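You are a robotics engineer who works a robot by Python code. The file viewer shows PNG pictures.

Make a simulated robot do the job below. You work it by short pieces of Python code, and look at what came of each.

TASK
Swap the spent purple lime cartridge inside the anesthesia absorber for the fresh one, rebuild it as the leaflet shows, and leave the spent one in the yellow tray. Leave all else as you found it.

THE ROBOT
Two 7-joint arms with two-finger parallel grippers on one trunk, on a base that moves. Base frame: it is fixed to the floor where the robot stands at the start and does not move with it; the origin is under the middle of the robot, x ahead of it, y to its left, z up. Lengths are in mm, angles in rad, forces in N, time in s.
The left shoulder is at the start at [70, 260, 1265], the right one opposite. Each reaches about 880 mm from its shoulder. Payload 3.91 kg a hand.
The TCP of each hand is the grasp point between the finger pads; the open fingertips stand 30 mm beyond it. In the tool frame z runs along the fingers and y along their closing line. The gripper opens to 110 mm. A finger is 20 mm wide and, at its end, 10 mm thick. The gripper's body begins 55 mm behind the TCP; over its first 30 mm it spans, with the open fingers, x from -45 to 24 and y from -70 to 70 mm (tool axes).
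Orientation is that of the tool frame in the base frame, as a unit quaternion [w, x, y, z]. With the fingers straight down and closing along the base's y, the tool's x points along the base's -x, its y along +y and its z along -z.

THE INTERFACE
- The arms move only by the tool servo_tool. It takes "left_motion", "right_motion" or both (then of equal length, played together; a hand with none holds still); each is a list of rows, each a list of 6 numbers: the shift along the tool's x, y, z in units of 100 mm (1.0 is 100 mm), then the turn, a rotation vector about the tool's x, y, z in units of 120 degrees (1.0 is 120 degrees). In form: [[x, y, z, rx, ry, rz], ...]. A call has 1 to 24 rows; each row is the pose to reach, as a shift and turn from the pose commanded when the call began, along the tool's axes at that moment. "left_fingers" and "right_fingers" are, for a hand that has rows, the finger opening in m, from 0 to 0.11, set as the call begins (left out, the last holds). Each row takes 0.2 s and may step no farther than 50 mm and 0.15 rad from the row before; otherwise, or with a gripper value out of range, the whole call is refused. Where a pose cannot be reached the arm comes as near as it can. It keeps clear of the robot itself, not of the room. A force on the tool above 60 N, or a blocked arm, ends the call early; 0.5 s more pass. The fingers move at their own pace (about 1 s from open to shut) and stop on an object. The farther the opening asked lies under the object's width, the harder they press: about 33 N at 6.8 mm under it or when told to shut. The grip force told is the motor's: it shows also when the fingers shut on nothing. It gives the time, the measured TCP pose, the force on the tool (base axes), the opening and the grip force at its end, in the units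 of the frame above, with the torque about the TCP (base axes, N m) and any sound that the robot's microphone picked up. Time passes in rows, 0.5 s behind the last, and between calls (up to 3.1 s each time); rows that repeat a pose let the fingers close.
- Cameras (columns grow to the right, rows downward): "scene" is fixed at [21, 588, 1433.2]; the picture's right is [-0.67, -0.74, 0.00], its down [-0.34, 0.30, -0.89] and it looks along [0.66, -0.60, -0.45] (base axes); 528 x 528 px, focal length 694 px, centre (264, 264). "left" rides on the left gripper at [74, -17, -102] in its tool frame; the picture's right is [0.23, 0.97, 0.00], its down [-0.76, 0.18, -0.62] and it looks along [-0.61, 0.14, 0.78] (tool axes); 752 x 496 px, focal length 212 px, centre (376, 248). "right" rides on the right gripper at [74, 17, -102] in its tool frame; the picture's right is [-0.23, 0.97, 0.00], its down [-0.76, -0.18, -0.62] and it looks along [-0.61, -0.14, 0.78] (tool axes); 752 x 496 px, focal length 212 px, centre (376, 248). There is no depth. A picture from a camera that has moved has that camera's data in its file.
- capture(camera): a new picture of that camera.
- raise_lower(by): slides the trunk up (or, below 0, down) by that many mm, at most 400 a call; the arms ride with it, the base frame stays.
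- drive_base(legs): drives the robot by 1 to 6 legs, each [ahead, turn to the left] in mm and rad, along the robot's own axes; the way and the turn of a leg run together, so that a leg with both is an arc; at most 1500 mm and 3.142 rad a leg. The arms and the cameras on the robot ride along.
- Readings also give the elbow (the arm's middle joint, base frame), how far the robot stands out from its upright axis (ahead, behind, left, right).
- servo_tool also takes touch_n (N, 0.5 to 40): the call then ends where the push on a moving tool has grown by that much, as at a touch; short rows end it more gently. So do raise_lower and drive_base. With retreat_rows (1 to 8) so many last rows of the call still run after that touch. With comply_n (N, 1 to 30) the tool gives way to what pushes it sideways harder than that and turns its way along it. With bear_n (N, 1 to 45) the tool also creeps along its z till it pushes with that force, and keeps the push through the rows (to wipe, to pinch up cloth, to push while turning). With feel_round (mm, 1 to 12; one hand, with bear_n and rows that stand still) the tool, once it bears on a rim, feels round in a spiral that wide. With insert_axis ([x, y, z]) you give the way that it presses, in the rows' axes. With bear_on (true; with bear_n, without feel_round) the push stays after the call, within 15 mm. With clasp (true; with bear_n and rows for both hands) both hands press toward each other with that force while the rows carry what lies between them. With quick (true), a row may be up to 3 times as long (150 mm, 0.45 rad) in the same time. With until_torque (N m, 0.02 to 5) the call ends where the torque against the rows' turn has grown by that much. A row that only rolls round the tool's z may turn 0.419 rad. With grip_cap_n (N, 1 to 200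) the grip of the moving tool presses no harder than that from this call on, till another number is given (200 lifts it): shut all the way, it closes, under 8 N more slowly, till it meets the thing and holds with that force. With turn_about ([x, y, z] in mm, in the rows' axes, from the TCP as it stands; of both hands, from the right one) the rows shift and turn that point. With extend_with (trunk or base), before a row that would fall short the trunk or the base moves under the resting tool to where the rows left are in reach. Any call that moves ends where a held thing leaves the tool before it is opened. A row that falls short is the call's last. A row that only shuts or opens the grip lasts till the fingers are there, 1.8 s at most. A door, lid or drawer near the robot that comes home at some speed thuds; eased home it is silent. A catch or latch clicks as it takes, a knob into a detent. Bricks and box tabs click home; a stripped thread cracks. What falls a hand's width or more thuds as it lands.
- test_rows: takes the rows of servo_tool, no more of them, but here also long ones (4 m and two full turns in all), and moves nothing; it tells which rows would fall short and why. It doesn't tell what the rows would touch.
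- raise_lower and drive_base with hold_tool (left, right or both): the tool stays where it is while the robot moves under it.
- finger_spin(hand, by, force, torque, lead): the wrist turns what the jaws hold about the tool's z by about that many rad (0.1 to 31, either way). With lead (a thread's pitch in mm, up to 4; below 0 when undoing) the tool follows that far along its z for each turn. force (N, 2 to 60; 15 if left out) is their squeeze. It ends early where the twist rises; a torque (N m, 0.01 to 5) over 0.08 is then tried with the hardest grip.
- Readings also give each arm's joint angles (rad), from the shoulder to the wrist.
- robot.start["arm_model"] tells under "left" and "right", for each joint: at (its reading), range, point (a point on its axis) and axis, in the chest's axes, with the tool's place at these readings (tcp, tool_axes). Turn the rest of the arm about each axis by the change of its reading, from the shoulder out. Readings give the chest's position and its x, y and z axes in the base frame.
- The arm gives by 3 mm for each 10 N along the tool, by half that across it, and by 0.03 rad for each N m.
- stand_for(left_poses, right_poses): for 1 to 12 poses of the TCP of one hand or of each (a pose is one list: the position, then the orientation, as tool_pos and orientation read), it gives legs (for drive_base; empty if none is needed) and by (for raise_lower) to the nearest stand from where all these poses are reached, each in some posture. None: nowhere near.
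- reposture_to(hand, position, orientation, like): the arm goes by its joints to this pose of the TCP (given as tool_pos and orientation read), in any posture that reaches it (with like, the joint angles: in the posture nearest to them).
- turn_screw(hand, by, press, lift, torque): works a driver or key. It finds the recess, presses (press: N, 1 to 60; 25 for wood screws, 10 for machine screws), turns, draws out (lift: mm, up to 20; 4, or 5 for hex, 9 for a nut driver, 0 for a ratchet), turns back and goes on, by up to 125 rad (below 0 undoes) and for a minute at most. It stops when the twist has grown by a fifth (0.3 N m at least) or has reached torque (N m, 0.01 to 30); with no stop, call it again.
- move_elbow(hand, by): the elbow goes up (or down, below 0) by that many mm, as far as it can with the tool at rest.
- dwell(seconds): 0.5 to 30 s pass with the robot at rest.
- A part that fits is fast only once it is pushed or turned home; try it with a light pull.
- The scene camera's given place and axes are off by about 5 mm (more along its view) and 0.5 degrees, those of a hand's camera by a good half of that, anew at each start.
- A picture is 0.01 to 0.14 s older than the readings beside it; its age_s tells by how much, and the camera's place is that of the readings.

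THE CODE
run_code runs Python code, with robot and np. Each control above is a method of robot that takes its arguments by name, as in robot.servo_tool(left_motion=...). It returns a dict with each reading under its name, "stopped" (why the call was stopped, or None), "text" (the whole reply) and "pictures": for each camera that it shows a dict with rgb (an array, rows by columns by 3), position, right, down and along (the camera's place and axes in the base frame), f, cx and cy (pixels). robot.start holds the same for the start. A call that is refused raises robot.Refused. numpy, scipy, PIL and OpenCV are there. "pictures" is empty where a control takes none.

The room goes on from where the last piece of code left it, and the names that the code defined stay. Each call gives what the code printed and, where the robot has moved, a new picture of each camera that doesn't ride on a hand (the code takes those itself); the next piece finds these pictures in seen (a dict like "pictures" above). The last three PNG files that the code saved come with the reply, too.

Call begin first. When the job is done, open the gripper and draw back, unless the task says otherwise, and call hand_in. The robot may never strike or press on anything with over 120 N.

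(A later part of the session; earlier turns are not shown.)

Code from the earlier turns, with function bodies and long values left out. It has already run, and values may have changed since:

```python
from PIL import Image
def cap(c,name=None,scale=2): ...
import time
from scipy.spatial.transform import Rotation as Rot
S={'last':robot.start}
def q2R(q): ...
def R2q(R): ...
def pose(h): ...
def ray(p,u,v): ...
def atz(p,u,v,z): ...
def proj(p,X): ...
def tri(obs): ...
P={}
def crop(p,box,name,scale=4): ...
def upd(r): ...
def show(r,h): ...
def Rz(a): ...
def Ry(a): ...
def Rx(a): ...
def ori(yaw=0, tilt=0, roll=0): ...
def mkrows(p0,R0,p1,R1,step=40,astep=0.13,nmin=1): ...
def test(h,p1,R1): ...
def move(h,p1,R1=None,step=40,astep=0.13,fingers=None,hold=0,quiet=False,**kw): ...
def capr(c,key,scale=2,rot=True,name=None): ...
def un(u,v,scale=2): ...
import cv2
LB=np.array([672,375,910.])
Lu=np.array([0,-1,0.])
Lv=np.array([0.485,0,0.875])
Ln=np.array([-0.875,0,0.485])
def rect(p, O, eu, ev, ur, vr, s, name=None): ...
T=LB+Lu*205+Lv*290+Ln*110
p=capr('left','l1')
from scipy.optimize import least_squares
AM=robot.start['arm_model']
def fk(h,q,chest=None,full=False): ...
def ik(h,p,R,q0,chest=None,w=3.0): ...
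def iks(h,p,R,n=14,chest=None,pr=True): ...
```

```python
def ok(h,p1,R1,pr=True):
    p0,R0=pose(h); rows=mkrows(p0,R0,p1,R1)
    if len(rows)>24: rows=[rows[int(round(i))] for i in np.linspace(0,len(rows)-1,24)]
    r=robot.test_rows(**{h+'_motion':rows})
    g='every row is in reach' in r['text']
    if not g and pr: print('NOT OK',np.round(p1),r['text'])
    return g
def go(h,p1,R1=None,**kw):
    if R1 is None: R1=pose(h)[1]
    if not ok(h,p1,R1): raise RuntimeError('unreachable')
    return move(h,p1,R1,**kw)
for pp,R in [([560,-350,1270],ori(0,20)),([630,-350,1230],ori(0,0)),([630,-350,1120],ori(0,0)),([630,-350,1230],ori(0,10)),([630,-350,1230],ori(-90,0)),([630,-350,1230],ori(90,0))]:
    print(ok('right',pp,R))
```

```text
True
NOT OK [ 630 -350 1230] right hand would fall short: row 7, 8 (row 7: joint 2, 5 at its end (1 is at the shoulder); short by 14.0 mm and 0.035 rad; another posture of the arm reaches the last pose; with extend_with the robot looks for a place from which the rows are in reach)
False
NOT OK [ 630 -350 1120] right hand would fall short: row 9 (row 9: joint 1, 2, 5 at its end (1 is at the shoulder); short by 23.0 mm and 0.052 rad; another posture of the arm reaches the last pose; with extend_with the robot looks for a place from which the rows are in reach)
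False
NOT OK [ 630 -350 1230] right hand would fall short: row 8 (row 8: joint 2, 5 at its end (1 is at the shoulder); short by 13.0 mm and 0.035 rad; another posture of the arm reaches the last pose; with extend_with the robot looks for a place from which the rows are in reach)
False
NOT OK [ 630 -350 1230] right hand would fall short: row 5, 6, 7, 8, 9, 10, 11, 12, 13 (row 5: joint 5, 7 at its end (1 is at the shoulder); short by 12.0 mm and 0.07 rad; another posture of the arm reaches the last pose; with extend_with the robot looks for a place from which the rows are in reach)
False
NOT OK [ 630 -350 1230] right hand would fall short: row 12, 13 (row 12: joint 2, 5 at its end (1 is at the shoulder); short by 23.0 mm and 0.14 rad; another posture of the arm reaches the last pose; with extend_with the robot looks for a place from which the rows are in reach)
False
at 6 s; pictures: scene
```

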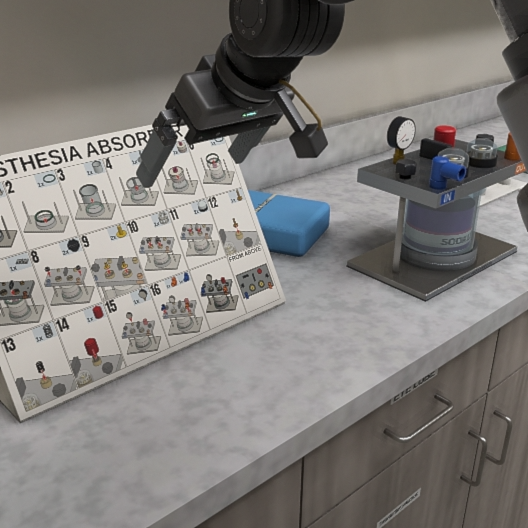

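```python
def chest_at(x=0,y=0,hd=0,z=1264.5): return (np.array([x,y,z],float),Rz(hd))
for cz in (1264,1345,1425):
  for bx in (0,100):
    print('== chest',cz,bx)
    for pp in ([640,-350,1200],[640,-350,1040]):
        print(pp); iks('right',pp,ori(0,0),n=12,chest=chest_at(bx,0,0,cz))
```

```text
== chest 1264 0
[640, -350, 1200]
[ 2.2   0.3  -2.53  1.02 -1.27  0.88  2.13] margin 0.04 elbow [ 382. -355. 1458.]
[640, -350, 1040]
[ 1.89  0.46 -2.22  1.14 -1.23  0.46  2.23] margin 0.24 elbow [ 408. -407. 1355.]
== chest 1264 100
[640, -350, 1200]
[640, -350, 1040]
== chest 1345 0
[640, -350, 1200]
[ 2.05  0.41 -2.34  1.12 -1.25  0.64  2.21] margin 0.21 elbow [ 395. -390. 1492.]
[640, -350, 1040]
== chest 1345 100
[640, -350, 1200]
[640, -350, 1040]
== chest 1425 0
[640, -350, 1200]
[ 1.89  0.46 -2.22  1.13 -1.23  0.46  2.23] margin 0.24 elbow [ 408. -407. 1516.]
[640, -350, 1040]
[ 0.72  0.12  0.03  1.16  0.23 -1.89 -0.32] margin 0.11 elbow [ 341. -306. 1163.]
== chest 1425 100
[640, -350, 1200]
[640, -350, 1040]
at 6 s; pictures: none, as the robot has not moved
```

```python
def rod(a,t):
    K=np.array([[0,-a[2],a[1]],[a[2],0,-a[0]],[-a[1],a[0],0]]); return np.eye(3)+np.sin(t)*K+(1-np.cos(t))*K@K
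MD={h:dict(ax=[np.array(a)/np.linalg.norm(a) for a in AM[h]['axis']],pt=np.array(AM[h]['point']),at=np.array(AM[h]['at']),rg=np.array(AM[h]['range']),tcp=np.array(AM[h]['tcp']),T=np.array(AM[h]['tool_axes']).T) for h in AM}
def cur_chest(): return (np.array(S['last']['chest position']),np.array(S['last']['chest axes']).T)
def fkj(h,q,chest):
    m=MD[h]; R=chest[1].copy(); t=chest[0].copy(); A=[];Pn=[]
    for i in range(7):
        a=m['ax'][i];p=m['pt'][i]; A.append(R@a);Pn.append(R@p+t)
        Ri=rod(a,q[i]-m['at'][i]); t=R@(p-Ri@p)+t; R=R@Ri
    pos=R@m['tcp']+t; A=np.array(A);Pn=np.array(Pn)
    J=np.vstack([np.cross(A,pos-Pn).T,200*A.T])
    return pos,R@m['T'],J,Pn
def ik(h,p,R,q0,chest=None,opt=True,it=60):
    chest=chest or cur_chest(); rg=MD[h]['rg']; q=np.array(q0,float)
    for k in range(it):
        pp,RR,J,_=fkj(h,q,chest)
        e=np.r_[p-pp,200*cv2.Rodrigues(R@RR.T)[0].ravel()]
        lo=np.maximum(q-rg[:,0],0.01);hi=np.maximum(rg[:,1]-q,0.01)
        W=np.minimum(1,np.minimum(lo,hi)*4+0.02)
        Jw=J*W; Ji=(Jw.T@np.linalg.inv(Jw@Jw.T+25*np.eye(6)))*W[:,None]
        dq=Ji@e
        if opt and k<it-8:
            n=np.linalg.svd(J)[2][-1]; g=np.exp(-lo*5)-np.exp(-hi*5)
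            dq=dq+n*np.clip(0.4*(n@g),-0.1,0.1)
        s=np.abs(dq).max(); q=np.clip(q+dq*min(1,0.35/max(s,1e-9)),rg[:,0],rg[:,1])
        if s<1e-4: break
    pp,RR,J,_=fkj(h,q,chest); e=np.linalg.norm(np.r_[p-pp,200*cv2.Rodrigues(R@RR.T)[0].ravel()])
    return q,e,np.minimum(q-rg[:,0],rg[:,1]-q).min()
def iks(h,p,R,n=40,chest=None,pr=True):
    chest=chest or cur_chest(); rg=MD[h]['rg']; out=[]; rs=np.random.RandomState(0)
    for i in range(n):
        q,e,mg=ik(h,np.array(p,float),R,rs.uniform(rg[:,0],rg[:,1]),chest)
        if e<1: out.append((q,e,mg))
    out.sort(key=lambda o:-o[2]); o2=[]
    for o in out:
        if not any(np.abs(o[0]-b[0]).max()<0.6 for b in o2): o2.append(o)
    if pr:
        for q,e,mg in o2: print('   ',q.round(2),'margin %.2f'%mg,'elbow',fkj(h,q,chest)[3][3].round(0))
    return o2
t=time.time()
for cz in (1264,1400):
  for bx in (0,100):
    print('== chest',cz,bx)
    for pp in ([640,-350,1200],[640,-350,1040]):
        print(pp); iks('right',pp,ori(0,0),chest=chest_at(bx,0,0,cz))
print(time.time()-t)
```

```text
== chest 1264 0
[640, -350, 1200]
    [ 2.18 -0.04  2.38  1.04  1.23  0.9  -2.47] margin 0.19 elbow [ 394. -266. 1462.]
    [ 2.18  0.31 -2.48  0.98 -1.34  0.85  2.08] margin 0.09 elbow [ 385. -356. 1453.]
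[640, -350, 1040]
    [ 1.9   0.46 -2.25  1.15 -1.2   0.48  2.25] margin 0.27 elbow [ 407. -406. 1359.]
    [ 1.89 -0.15  2.21  1.17  1.14  0.52 -2.6 ] margin 0.25 elbow [ 434. -228. 1366.]
== chest 1264 100
[640, -350, 1200]
    [ 2.38  0.58 -2.35  1.62 -1.28  0.64  2.44] margin 0.19 elbow [ 412. -449. 1487.]
    [ 2.32 -0.27  2.18  1.64  1.15  0.69 -2.87] margin 0.13 elbow [ 454. -183. 1504.]
    [-0.75  2.57  0.78  1.62 -1.27  0.64  2.45] margin 0.00 elbow [ 411. -448. 1489.]
[640, -350, 1040]
    [ 2.01  0.7  -2.21  1.71 -1.19  0.29  2.53] margin 0.28 elbow [ 454. -483. 1379.]
    [ 1.98 -0.32  2.13  1.72  1.1   0.32 -2.94] margin 0.06 elbow [ 514. -165. 1394.]
    [-1.03  2.51  0.72  1.74 -1.    0.35  2.59] margin 0.05 elbow [ 454. -466. 1409.]
== chest 1400 0
[640, -350, 1200]
    [ 1.94 -0.14  2.22  1.17  1.15  0.56 -2.6 ] margin 0.26 elbow [ 429. -230. 1519.]
    [ 1.95  0.45 -2.28  1.15 -1.21  0.53  2.24] margin 0.25 elbow [ 404. -402. 1511.]
[640, -350, 1040]
    [ 1.6   0.45 -2.13  1.   -1.11  0.3   2.18] margin 0.36 elbow [ 422. -401. 1393.]
    [ 1.6  -0.14  2.13  1.    1.1   0.31 -2.51] margin 0.26 elbow [ 448. -234. 1394.]
    [ 0.74  0.1   0.14  1.21 -0.06 -1.96 -0.12] margin 0.05 elbow [ 345. -302. 1143.]
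== chest 1400 100
[640, -350, 1200]
    [ 2.07  0.69 -2.23  1.71 -1.2   0.33  2.53] margin 0.27 elbow [ 449. -480. 1533.]
    [ 2.03 -0.32  2.13  1.73  1.11  0.37 -2.94] margin 0.06 elbow [ 506. -166. 1548.]
    [-0.98  2.51  0.74  1.74 -1.05  0.39  2.58] margin 0.06 elbow [ 447. -466. 1557.]
[640, -350, 1040]
    [ 1.65  0.7  -2.09  1.59 -1.1   0.06  2.45] margin 0.36 elbow [ 476. -484. 1410.]
    [ 1.66 -0.31  2.11  1.59  1.06  0.08 -2.85] margin 0.09 elbow [ 538. -170. 1419.]
14.677291631698608
at 6 s; pictures: none, as the robot has not moved
```

```python
r=go('left',[450,200,1250],ori(0,20))
r=go('right',[330,-480,1260],ori(0,10))
q,e,mg=ik('right',np.array([380,-440,1260.]),ori(0,10),[2.4,0.8,-2.3,2.0,-1.2,0.5,2.5]); print(q,e,mg)
def repost(h,p,R,like):
    r=upd(robot.reposture_to(hand=h,position=[float(x) for x in p],orientation=[float(x) for x in R2q(R)],like=[float(x) for x in like])); show(r,h); print(r[h+'_joint angles'],r[h+'_elbow']); return r
try:
    r=repost('right',[380,-440,1260.],ori(0,10),q)
except robot.Refused as ex: print('refused',ex)
```

```text
left t 7.0 stop: None pos [450.7, 199.5, 1249.4] F [-0.1, 0.4, -1.0] T [-0.01, 0.0, -0.03] w 110.0 g 0.0
right t 8.4 stop: None pos [330.9, -482.0, 1260.1] F [-0.4, -0.3, -0.6] T [0.0, -0.03, 0.0] w 110.0 g 0.1
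[ 2.967  1.006 -2.469  2.153 -1.466  0.583  2.466] 3.3958159387885685 0.0
right t 9.5 stop: None pos [380.3, -439.5, 1258.0] F [0.2, 0.7, -1.2] T [0.02, 0.0, 0.01] w 110.0 g 0.1
[0.014, 2.37, 0.232, 2.168, -1.066, 0.625, 2.499] [94.6, -520.1, 1540.8]
at 9 s; pictures: scene
```

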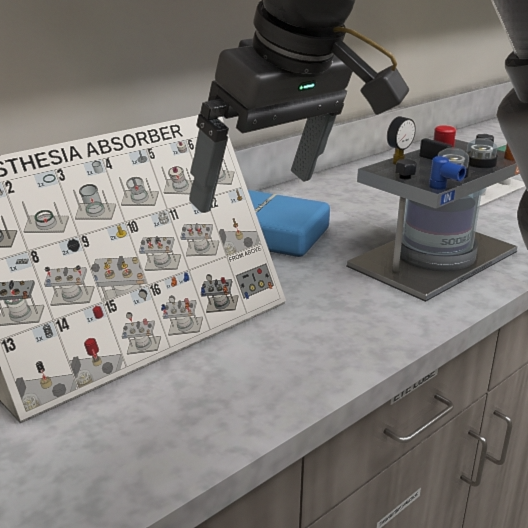

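```python
def simpath(h,q0,q1,chest=None,n=9):
    chest=chest or cur_chest()
    for s in np.linspace(0,1,n):
        q=np.array(q0)*(1-s)+np.array(q1)*s; pos,R,J,Pn=fkj(h,q,chest)
        print('%.2f'%s,'tcp',pos.round(0),'wrist',Pn[5].round(0),'elbow',Pn[3].round(0))
q0=S['last']['right_joint angles']
for tp in ([480,-420,1200.],[520,-420,1230.],[500,-500,1200.]):
    q,e,mg=ik('right',np.array(tp),ori(0,0),[2.4,0.8,-2.3,2.0,-1.2,0.5,2.5]); print(tp,q,e,mg)
    simpath('right',q0,q)
```

```text
[480, -420, 1200.0] [ 2.509  0.791 -2.404  1.788 -1.364  0.574  2.359] 1.0648335137158003e-06 0.10208468294736539
0.00 tcp [ 379. -440. 1260.] wrist [ 346. -439. 1448.] elbow [  95. -519. 1542.]
0.12 tcp [ 348. -504. 1237.] wrist [ 299. -533. 1418.] elbow [  30. -574. 1475.]
0.25 tcp [ 339. -521. 1185.] wrist [ 281. -587. 1354.] elbow [  10. -613. 1392.]
0.38 tcp [ 357. -497. 1133.] wrist [ 304. -596. 1287.] elbow [  36. -635. 1316.]
0.50 tcp [ 390. -448. 1100.] wrist [ 356. -567. 1244.] elbow [  96. -639. 1272.]
0.62 tcp [ 423. -397. 1091.] wrist [ 413. -518. 1237.] elbow [ 169. -626. 1270.]
0.75 tcp [ 449. -368. 1101.] wrist [ 458. -467. 1263.] elbow [ 232. -600. 1313.]
0.88 tcp [ 470. -375. 1134.] wrist [ 482. -431. 1315.] elbow [ 264. -561. 1388.]
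1.00 tcp [ 480. -420. 1200.] wrist [ 480. -420. 1390.] elbow [ 253. -515. 1478.]
[520, -420, 1230.0] [ 2.482  0.663 -2.445  1.557 -1.378  0.675  2.22 ] 2.34708709383056e-06 0.08820696012511986
0.00 tcp [ 379. -440. 1260.] wrist [ 346. -439. 1448.] elbow [  95. -519. 1542.]
0.12 tcp [ 352. -507. 1236.] wrist [ 302. -541. 1416.] elbow [  33. -578. 1471.]
0.25 tcp [ 347. -527. 1181.] wrist [ 290. -600. 1347.] elbow [  17. -618. 1383.]
0.38 tcp [ 371. -501. 1126.] wrist [ 320. -609. 1273.] elbow [  51. -637. 1306.]
0.50 tcp [ 410. -449. 1092.] wrist [ 381. -578. 1228.] elbow [ 119. -637. 1263.]
0.62 tcp [ 448. -395. 1084.] wrist [ 446. -524. 1224.] elbow [ 199. -617. 1267.]
0.75 tcp [ 480. -365. 1100.] wrist [ 497. -470. 1258.] elbow [ 264. -582. 1318.]
0.88 tcp [ 507. -374. 1144.] wrist [ 524. -433. 1324.] elbow [ 294. -534. 1401.]
1.00 tcp [ 520. -420. 1230.] wrist [ 520. -420. 1420.] elbow [ 278. -478. 1496.]
[500, -500, 1200.0] [ 2.474  0.821 -2.486  1.51  -1.443  0.574  2.022] 1.4568858383927197e-06 0.023417317756809553
0.00 tcp [ 379. -440. 1260.] wrist [ 346. -439. 1448.] elbow [  95. -519. 1542.]
0.12 tcp [ 351. -515. 1240.] wrist [ 300. -542. 1421.] elbow [  31. -573. 1477.]
0.25 tcp [ 340. -545. 1185.] wrist [ 281. -607. 1355.] elbow [   9. -613. 1394.]
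0.38 tcp [ 357. -533. 1124.] wrist [ 301. -626. 1280.] elbow [  33. -635. 1319.]
0.50 tcp [ 392. -494. 1081.] wrist [ 354. -608. 1228.] elbow [  91. -639. 1272.]
0.62 tcp [ 431. -452. 1065.] wrist [ 416. -569. 1214.] elbow [ 163. -628. 1266.]
0.75 tcp [ 465. -431. 1075.] wrist [ 469. -528. 1238.] elbow [ 226. -604. 1304.]
0.88 tcp [ 491. -448. 1116.] wrist [ 500. -503. 1298.] elbow [ 262. -568. 1376.]
1.00 tcp [ 500. -500. 1200.] wrist [ 500. -500. 1390.] elbow [ 256. -525. 1463.]
at 9 s; pictures: none, as the robot has not moved
```

```python
r=upd(robot.raise_lower(by=140)); show(r,'right'); print(r['chest position'])
tp=np.array([480,-420,1340.])
q,e,mg=ik('right',tp,ori(0,0),[2.4,0.8,-2.3,2.0,-1.2,0.5,2.5]); print(q,e,mg)
try:
    r=repost('right',tp,ori(0,0),q)
except robot.Refused as ex: print('refused',ex)
```

```text
right t 11.7 stop: None pos [379.8, -440.9, 1398.3] F [0.4, -0.5, -0.1] T [0.02, 0.0, -0.01] w 110.0 g 0.0
[0.5, -0.7, 1404.5]
[ 2.514  0.793 -2.404  1.794 -1.365  0.575  2.361] 1.0289038550732513e-06 0.10108297339950223
right t 17.1 stop: None pos [480.4, -418.8, 1338.9] F [0.2, 0.0, 0.0] T [0.0, 0.02, -0.01] w 110.0 g 0.0
[2.531, 0.778, -2.443, 1.796, -1.332, 0.588, 2.361] [252.2, -509.9, 1625.2]
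at 17 s; pictures: scene
```

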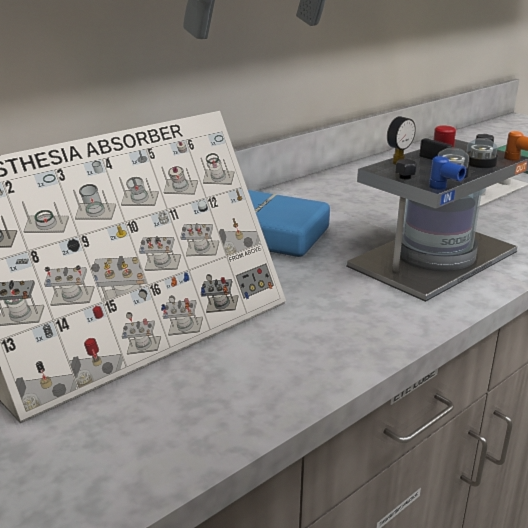

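```python
P['s1']=seen['scene']
print([atz(P['l0'],410,55,z).round(0) for z in (0,100,200)])
print('handle',tri([(P['s0'],407,439),(P['l0'],377,119),(P['r0'],602,117)]))
r=go('right',[600,-350,1270],ori(0,15))
p=capr('right','r2')
r=go('right',[650,-350,1250],ori(0,0))
p=capr('right','r3',name='a.png')
crop(P['s1'],(340,100,528,310),'b.png',6)
```

```text
[array([264.,  53.,   0.]), array([273.,  43., 100.]), array([283.,  32., 200.])]
handle (array([438.775, -54.796, 791.904]), [[1.3, -2.7], [3.3, 0.9], [-3.3, 0.1]])
right t 18.4 stop: None pos [600.9, -351.7, 1269.5] F [0.1, -0.4, 1.0] T [-0.03, 0.0, -0.03] w 110.0 g 0.1
right t 20.1 stop: None pos [649.9, -349.3, 1251.2] F [0.1, -0.2, -0.2] T [-0.03, 0.04, -0.02] w 110.0 g 0.0
at 20 s; pictures: scene, right.png, a.png, b.png
```

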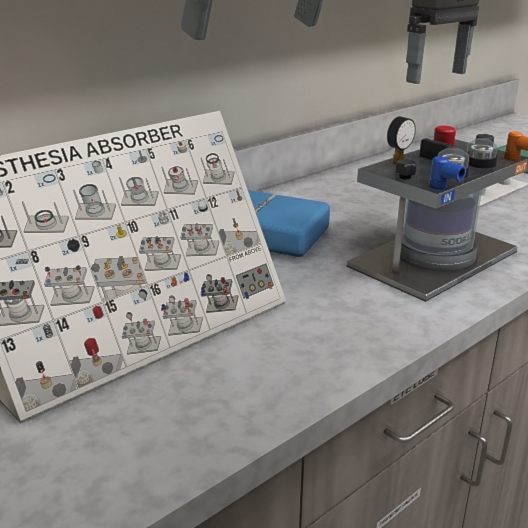

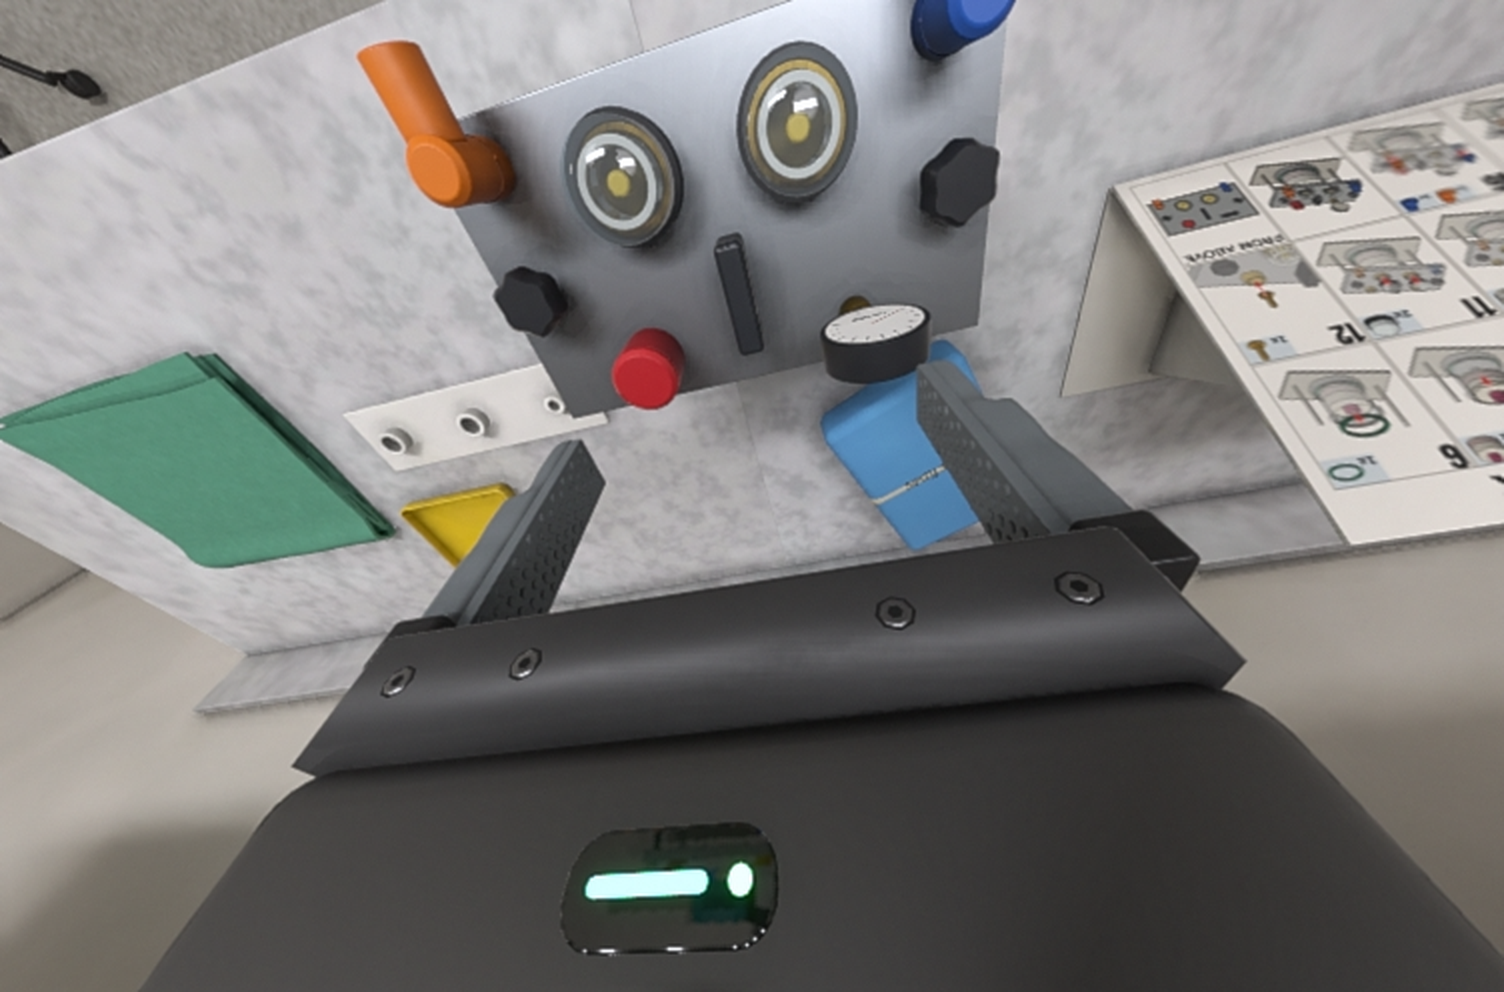

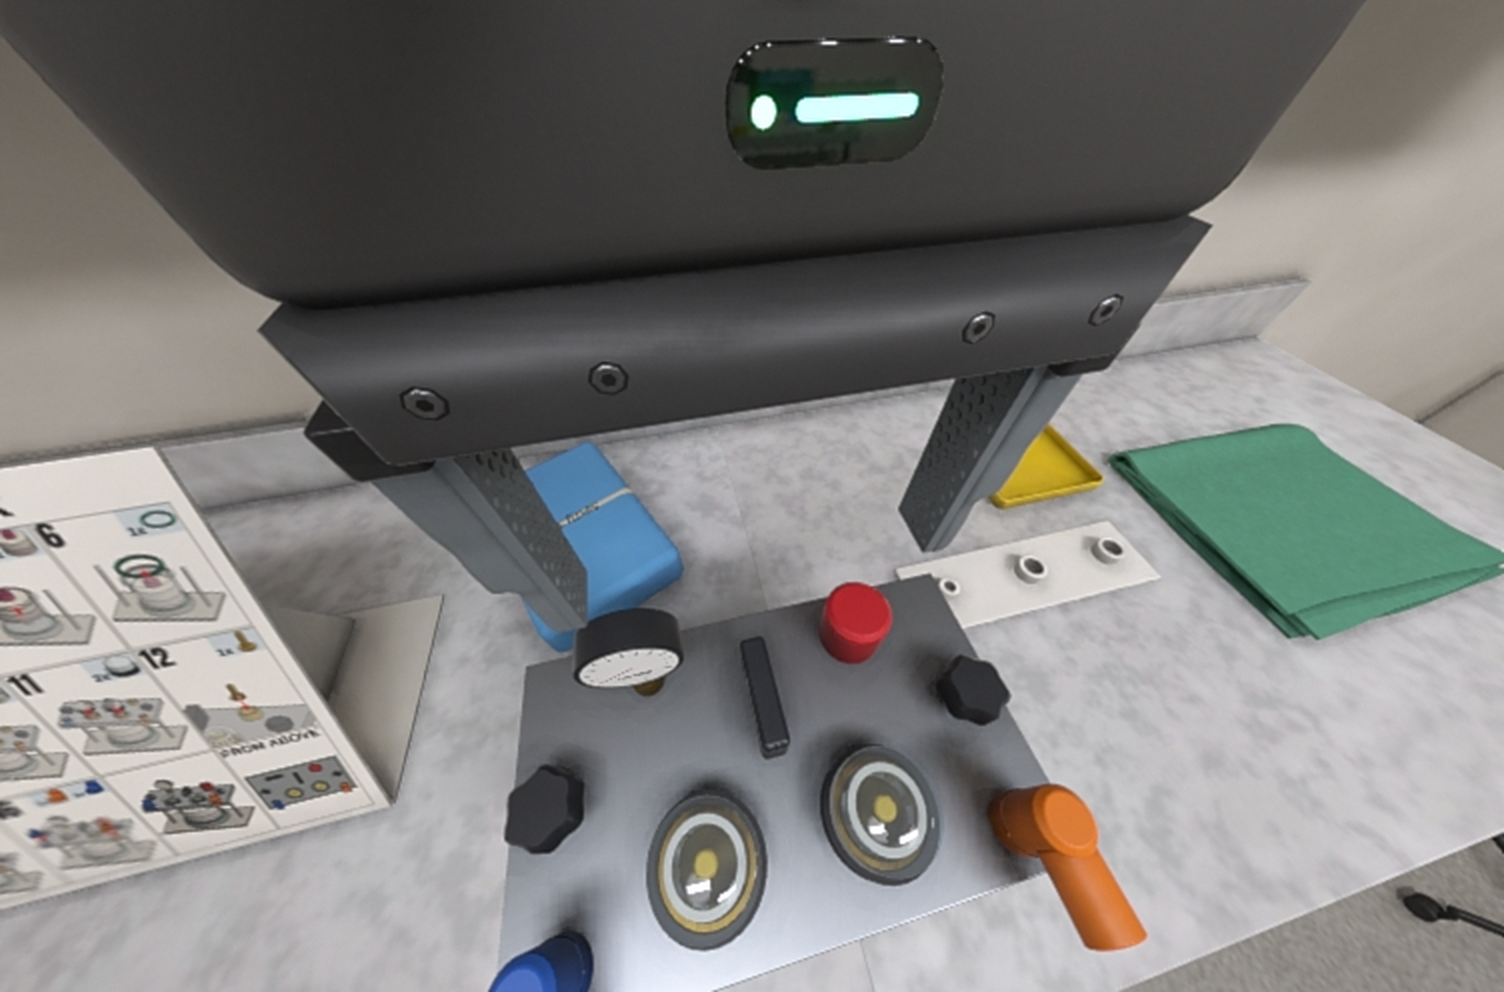

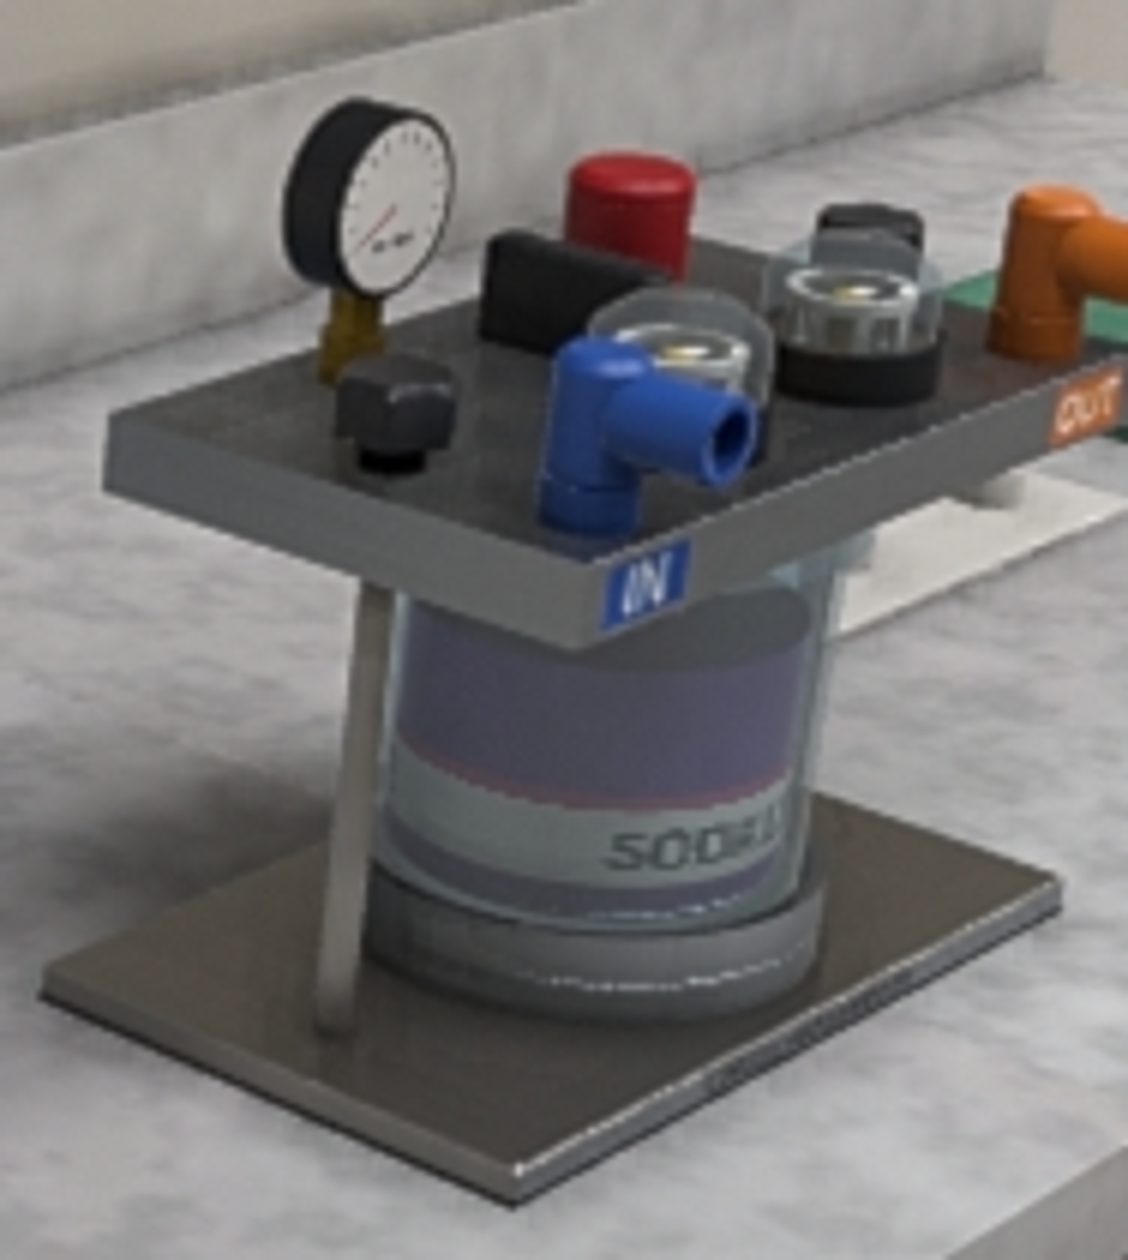

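```python
def cap(c,key=None):
    p=robot.capture(camera=c)['pictures'][c]
    pp,RR=pose(c) if c!='scene' else (None,None)
    p['tcp']=pp;p['R']=RR;p['cam']=c
    if key: P[key]=p
    return p
def sv(p,name,scale=2,rot=False):
    im=Image.fromarray(p['rgb'])
    if rot: im=im.rotate(180)
    im.resize((im.width*scale,im.height*scale),Image.LANCZOS).save(name)
def xz(p1,a,p2,b):
    o1,d1=ray(p1,*a);o2,d2=ray(p2,*b)
    t=np.linalg.solve(np.array([[d1[0],-d2[0]],[d1[2],-d2[2]]]),(o2-o1)[[0,2]]); return o1+t[0]*d1
for a in [(150,440),(150,408),(150,388)]:
    for b in [(1400,323),(1400,127),(1450,97)]:
        print(a,b,xz(P['r1'],un(*a),P['l1'],un(*b)).round(0))
from PIL import ImageDraw
def top(p,z,xr,yr,s,name=None,grid=20,marks=(),circ=()):
    # output: up=+x, right=-y
    im=rect(p,[0,0,z],[0,-1,0],[1,0,0],(-yr[1],-yr[0]),xr,s)
    im=Image.fromarray(im); d=ImageDraw.Draw(im,'RGBA')
    f=lambda x,y:((yr[1]-y)*s,(xr[1]-x)*s)
    if grid:
        for x in np.arange(np.ceil(xr[0]/grid)*grid,xr[1],grid): d.line([f(x,yr[0]),f(x,yr[1])],fill=(0,255,255,60)); d.text((2,f(x,0)[1]),'%d'%x,fill=(255,0,0,255))
        for y in np.arange(np.ceil(yr[0]/grid)*grid,yr[1],grid): d.line([f(xr[0],y),f(xr[1],y)],fill=(0,255,255,60)); d.text((f(0,y)[0]+1,2),'%d'%y,fill=(255,0,0,255))
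    for x,y in marks:
        u,v=f(x,y); d.line([u-6,v,u+6,v],fill=(255,0,0,255)); d.line([u,v-6,u,v+6],fill=(255,0,0,255))
    for x,y,r in circ:
        u,v=f(x,y); d.ellipse([u-r*s,v-r*s,u+r*s,v+r*s],outline=(255,0,0,200))
    if name: im.save(name)
    return im
top(P['r3'],1080,(500,760),(-530,-170),3.5,'a.png');top(P['r2'],1080,(500,760),(-530,-170),3.5,'b.png');
```

```text
(150, 440) (1400, 323) [1099.  322. 1445.]
(150, 440) (1400, 127) [ 708.  -62. 1406.]
(150, 440) (1450, 97) [ 687.  -82. 1404.]
(150, 408) (1400, 323) [1441.  632. 1546.]
(150, 408) (1400, 127) [ 764.  -17. 1439.]
(150, 408) (1450, 97) [ 735.  -45. 1435.]
(150, 388) (1400, 323) [1841.  995. 1664.]
(150, 388) (1400, 127) [ 806.   17. 1464.]
(150, 388) (1450, 97) [ 771.  -17. 1457.]
at 20 s; pictures: a.png, b.png
```

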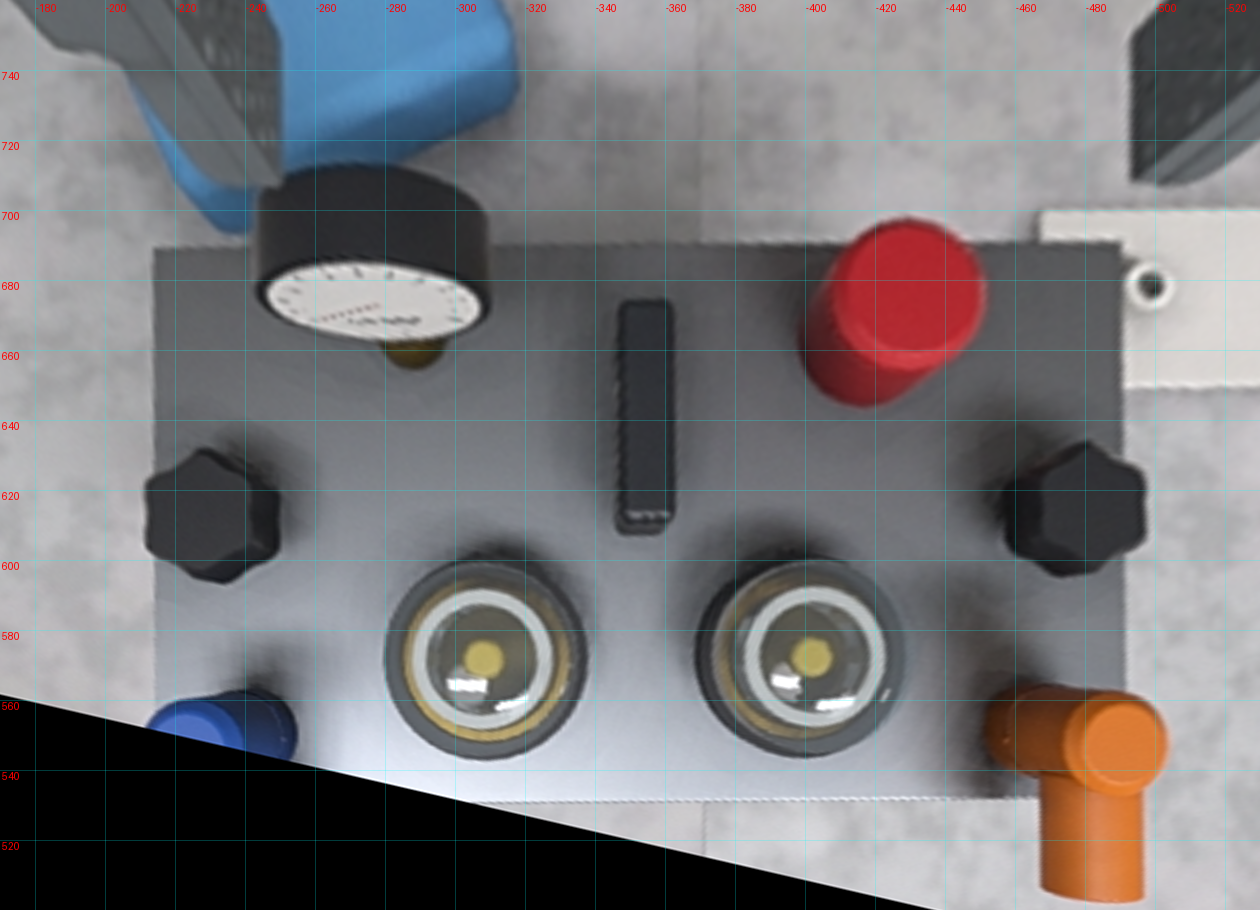

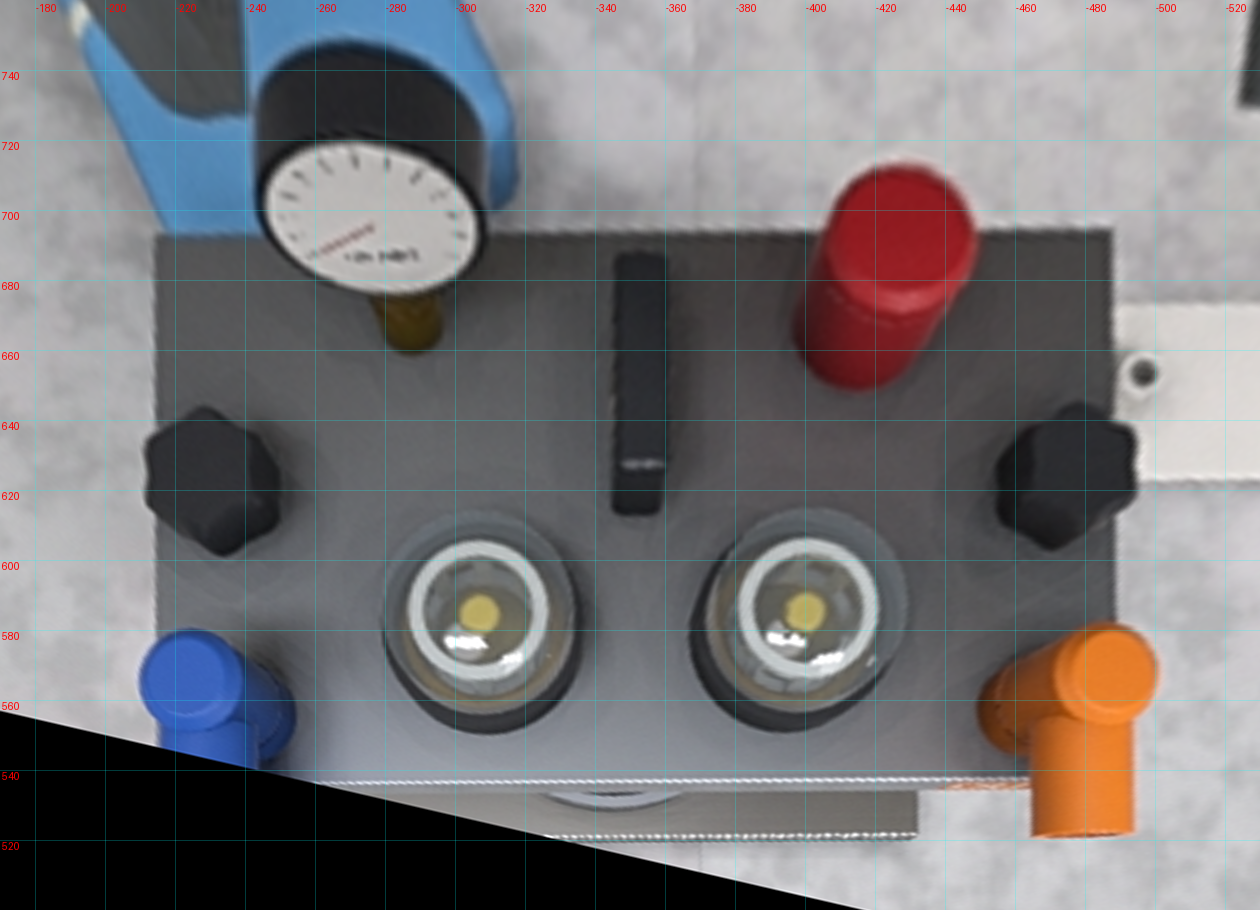

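```python
r=go('right',[540,-350,1270],ori(0,0))
r=upd(robot.drive_base(legs=[[80,0]])); show(r,'right'); print(r['robot x, y, heading'],r['stands out'])
r=upd(robot.raise_lower(by=-50)) if False else None
def still(h,s=0.5):
    return upd(robot.dwell(seconds=s))
views=[([660,-350,1250],ori(0,0)),([590,-430,1250],ori(0,15)),([600,-260,1250],ori(0,10)),([630,-300,1250],ori(45,0)),([620,-300,1250],ori(90,0)),([600,-330,1250],ori(135,0)),([570,-350,1250],ori(180,0))]
CAL=[]
for i,(pp,R) in enumerate(views):
    if not ok('right',pp,R): continue
    move('right',pp,R); still('right'); p=cap('right','c%d'%i); CAL.append(p); print(S['last']['right_joint angles'])
top(P['c4'],1080,(500,760),(-530,-170),3,'a.png');top(P['c6'],1080,(500,760),(-530,-170),3,'b.png');
```

```text
right t 21.7 stop: None pos [537.1, -348.8, 1271.3] F [0.0, 0.4, 0.2] T [0.0, -0.05, -0.01] w 110.0 g 0.0
right t 23.4 stop: None pos [627.0, -350.5, 1266.8] F [0.6, -0.7, -0.2] T [0.0, 0.07, -0.01] w 110.0 g 0.1
[76.5, -3.3, -0.001] [604.0, 284.0, 459.0, 559.0]
right t 24.1 stop: None pos [657.1, -348.4, 1249.6] F [0.9, 0.8, 0.3] T [0.01, 0.07, 0.02] w 110.0 g 0.0
[2.136, 0.609, -2.229, 1.552, -1.264, 0.454, 2.433]
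right t 25.7 stop: None pos [589.3, -430.9, 1249.5] F [1.0, 0.5, 0.0] T [-0.03, -0.01, -0.01] w 110.0 g 0.1
[2.281, 1.007, -2.25, 1.946, -1.215, 0.113, 2.449]
right t 28.2 stop: None pos [603.3, -257.1, 1250.4] F [0.1, 1.1, 0.0] T [-0.02, 0.04, 0.0] w 110.0 g 0.1
[2.166, 0.597, -2.107, 1.976, -1.171, 0.202, 2.901]
right t 30.8 stop: None pos [628.9, -301.7, 1250.7] F [-0.6, -0.2, 0.6] T [0.0, 0.04, 0.01] w 110.0 g 0.1
[2.18, 0.546, -2.269, 1.693, -1.159, 0.466, 1.84]
right t 33.1 stop: None pos [619.9, -299.9, 1249.9] F [0.6, -0.5, -0.3] T [-0.01, -0.03, 0.01] w 110.0 g 0.1
[2.187, 0.559, -2.264, 1.733, -1.159, 0.456, 1.091]
right t 35.5 stop: None pos [599.7, -330.9, 1250.2] F [0.4, -0.1, 0.1] T [0.01, -0.01, 0.01] w 110.0 g 0.0
[2.208, 0.656, -2.257, 1.806, -1.201, 0.419, 0.269]
right t 37.9 stop: None pos [569.9, -349.5, 1250.9] F [0.6, -0.5, 0.2] T [-0.03, -0.03, 0.0] w 110.0 g 0.0
[2.248, 0.744, -2.257, 1.923, -1.229, 0.384, -0.499]
at 38 s; pictures: scene, a.png, b.png
```

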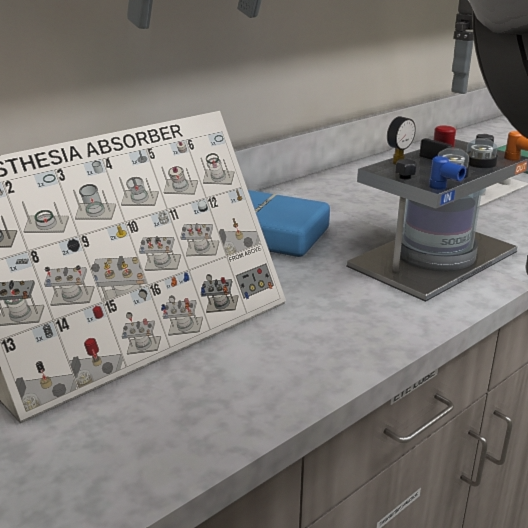

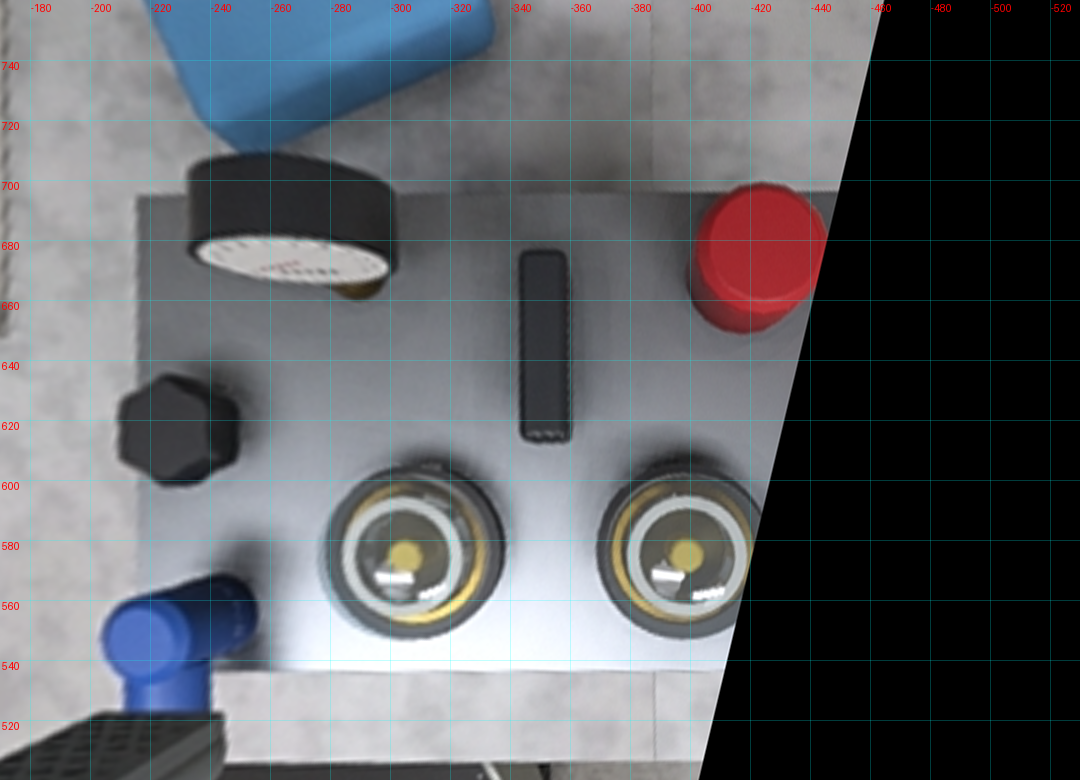

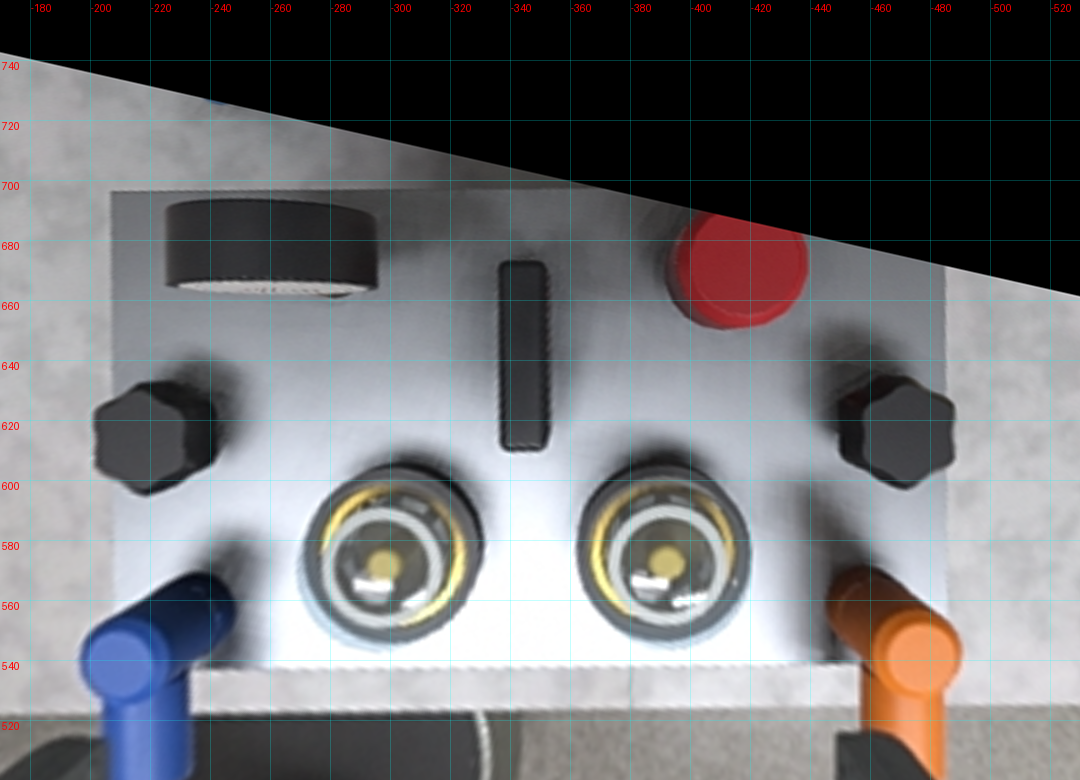

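```python
def raw(p):
    if 'raw' not in p: p['raw']={k:np.array(p[k],float) for k in ('position','right','down','along')}
    return p['raw']
def corr(p,x,dv=None):
    # x: translation (cam axes, mm), rotvec (cam axes)
    r=raw(p); C=np.c_[r['right'],r['down'],r['along']]
    o=r['position']+C@x[:3]; C2=C@Rot.from_rotvec(x[3:6]).as_matrix()
    if dv is not None: o=o+dv[:3]; C2=Rot.from_rotvec(dv[3:]).as_matrix()@C2
    q=dict(p); q.update(position=o,right=C2[:,0],down=C2[:,1],along=C2[:,2]); return q
def handmask(p):
    m=np.full((496,752),255,np.uint8)
    pts=np.array([(0,496),(0,470),(140,380),(190,310),(255,240),(290,212),(308,240),(285,295),(480,280),(452,200),(458,172),(515,192),(610,265),(630,330),(752,440),(752,496)])
    if p['cam']=='left': pts=np.c_[751-pts[:,0],pts[:,1]]
    cv2.fillPoly(m,[pts.astype(np.int32)],0); return cv2.erode(m,np.ones((15,15),np.uint8))
def planematches(views,z,xr,yr,s,gate,win=14):
    ims=[];ms=[]
    for p in views:
        im=rect(p,[0,0,z],[0,-1,0],[1,0,0],(-yr[1],-yr[0]),xr,s); g=cv2.cvtColor(im,cv2.COLOR_RGB2GRAY).astype(np.float32)
        q=dict(p); q['rgb']=handmask(p); m=rect(q,[0,0,z],[0,-1,0],[1,0,0],(-yr[1],-yr[0]),xr,s)>250
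        g=cv2.GaussianBlur(g,(0,0),1.2); ims.append(g); ms.append(cv2.erode(m.astype(np.uint8),np.ones((2*win+1,2*win+1),np.uint8)))
    W=lambda u,v:np.array([xr[1]-v/s,yr[1]-u/s,z])
    tr=[]; G=int(gate*s); H,Wd=ims[0].shape; used=[]
    for i in range(len(views)):
        c=cv2.goodFeaturesToTrack(ims[i],200,0.002,int(1.5*win),mask=ms[i],blockSize=9)
        for u,v in c.reshape(-1,2).astype(int):
            if min(u,v,Wd-u,H-v)<=G+win+1 or any(abs(u-a)<win and abs(v-b)<win for a,b in used): continue
            t=ims[i][v-win:v+win+1,u-win:u+win+1]; ob=[(i,*proj(views[i],W(u,v)))]
            for j in range(len(views)):
                if j==i or not ms[j][v,u]: continue
                sc=cv2.matchTemplate(ims[j][v-win-G:v+win+G+1,u-win-G:u+win+G+1],t,cv2.TM_CCOEFF_NORMED)
                b,a=np.unravel_index(sc.argmax(),sc.shape)
                if sc[b,a]<0.88 or min(a,b)==0 or max(a,b)==2*G: continue
                da=0.5*(sc[b,a-1]-sc[b,a+1])/(sc[b,a-1]-2*sc[b,a]+sc[b,a+1]); db=0.5*(sc[b-1,a]-sc[b+1,a])/(sc[b-1,a]-2*sc[b,a]+sc[b+1,a])
                ob.append((j,*proj(views[j],W(u+a+da-G,v+b+db-G))))
            if len(ob)>=3: tr.append(ob); used.append((u,v))
    return tr
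tr1=planematches(CAL,908,(440,1080),(-900,0),1.0,16,win=18); print(len(tr1))
def blob(p,X,test,rad=10,s=6):
    im=rect(p,[X[0],X[1],X[2]],[0,-1,0],[1,0,0],(-rad,rad),(-rad,rad),s).astype(float)
    m=test(im).astype(np.uint8); n,l,st,ce=cv2.connectedComponentsWithStats(m)
    if n<2: return None
    k=1+np.argmin(np.linalg.norm(ce[1:]-rad*s,axis=1)+1e3*(st[1:,4]<20*s*s)); u,v=ce[k]
    return np.array([X[0]+rad-v/s,X[1]+rad-u/s,X[2]]),st[k,4]/s/s
yel=lambda im:(im[...,0]-im[...,2]>55)&(im[...,1]-im[...,2]>50)
tr2=[]
for X in ([576,-305,1100.],[576,-395,1100.]):
    ob=[]
    for i,p in enumerate(CAL):
        b=blob(p,X,yel,13); print(i,b); ob.append((i,*proj(p,b[0])))
    tr2.append(ob)
```

```text
166
0 (array([ 575.728, -309.098, 1100.   ]), np.float64(61.97222222222222))
1 (array([ 578.654, -301.045, 1100.   ]), np.float64(53.27777777777778))
2 (array([ 577.702, -315.261, 1100.   ]), np.float64(48.666666666666664))
3 (array([ 576.771, -311.191, 1100.   ]), np.float64(69.55555555555556))
4 (array([ 576.955, -310.072, 1100.   ]), np.float64(57.5))
5 (array([ 576.956, -306.139, 1100.   ]), np.float64(43.666666666666664))
6 (array([ 577.197, -303.079, 1100.   ]), np.float64(42.63888888888889))
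0 (array([ 576.302, -394.9  , 1100.   ]), np.float64(59.47222222222222))
1 (array([ 579.103, -389.105, 1100.   ]), np.float64(56.111111111111114))
2 (array([ 578.447, -404.183, 1100.   ]), np.float64(58.0))
3 (array([ 577.166, -398.259, 1100.   ]), np.float64(68.61111111111111))
4 (array([ 577.1  , -396.972, 1100.   ]), np.float64(63.52777777777778))
5 (array([ 577.292, -393.181, 1100.   ]), np.float64(52.166666666666664))
6 (array([ 577.911, -390.383, 1100.   ]), np.float64(61.44444444444445))
at 38 s; pictures: none, as the robot has not moved
```

```python
def bundle(views,tracks,wts,x0=None,sp=0.4,sr=0.001):
    n=len(views)
    def f(x):
        vs=[corr(p,x[:6],x[6+6*i:12+6*i]) for i,p in enumerate(views)]
        res=[]
        for ob,w in zip(tracks,wts):
            A=np.zeros((3,3));b=np.zeros(3)
            for i,u,v in ob:
                o,d=ray(vs[i],u,v); M=np.eye(3)-np.outer(d,d); A+=M;b+=M@o
            X=np.linalg.solve(A,b)
            for i,u,v in ob: res.append(w*(proj(vs[i],X)-[u,v]))
        dv=x[6:].reshape(n,6)
        return np.r_[np.concatenate(res)/0.25,x[:3]/4,x[3:6]/0.007,(dv[:,:3]/sp).ravel(),(dv[:,3:]/sr).ravel()]
    s=least_squares(f,np.zeros(6+6*n),x_scale=np.tile([1,1,1,.003,.003,.003],n+1),loss='soft_l1',max_nfev=25)
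    cov=np.linalg.inv(s.jac.T@s.jac)
    print('x',s.x[:6],'sd',np.sqrt(np.diag(cov))[:6],'med res',np.median(np.abs(s.fun))*0.25); print(s.x[6:].reshape(n,6)*[1,1,1,1e3,1e3,1e3])
    return s.x
t=time.time()
x=bundle(CAL,tr1+tr2,[1]*len(tr1)+[2,2]); print(time.time()-t)
XC={'right':x[:6],'left':np.zeros(6),'scene':np.zeros(6)}
CV=[corr(p,x[:6],x[6+6*i:12+6*i]) for i,p in enumerate(CAL)]
for ob in tr2: print(tri([(CV[i],u,v) for i,u,v in ob]))
Z=np.array([tri([(CV[i],u,v) for i,u,v in ob])[0] for ob in tr1]); print(np.percentile(Z[:,2],[10,25,50,75,90]))
```

```text
x [ 1.388  0.819  4.564 -0.003 -0.002  0.007] sd [0.44  1.978 2.29  0.001 0.002 0.002] med res 0.07853621945162104
[[-3.698  0.124  2.297 -0.436 -4.09   0.124]
 [ 0.011 -0.125 -1.751  0.019  0.111 -0.424]
 [ 0.257 -0.221 -1.048  0.563 -0.598 -0.541]
 [-0.123  0.178  0.694 -0.837  3.294  0.553]
 [ 0.278  0.371  1.043 -0.139  1.255  1.268]
 [ 0.07   0.146 -0.028 -0.002 -0.241  0.314]
 [-0.009 -1.141 -0.549  1.1    0.146 -1.658]]
26.450977325439453
(array([ 577.834, -309.013, 1114.45 ]), [[0.2, -0.1], [-0.2, -0.1], [-0.3, 0.0], [0.1, 0.0], [0.0, -0.1], [-0.1, 0.1], [-0.0, -0.1]])
(array([ 577.711, -390.206, 1114.844]), [[-0.5, -0.1], [0.1, 0.2], [0.2, -0.2], [0.0, 0.0], [-0.1, 0.1], [-0.0, 0.1], [0.1, 0.1]])
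[917.111 917.686 918.257 921.977 939.109]
at 38 s; pictures: none, as the robot has not moved
```

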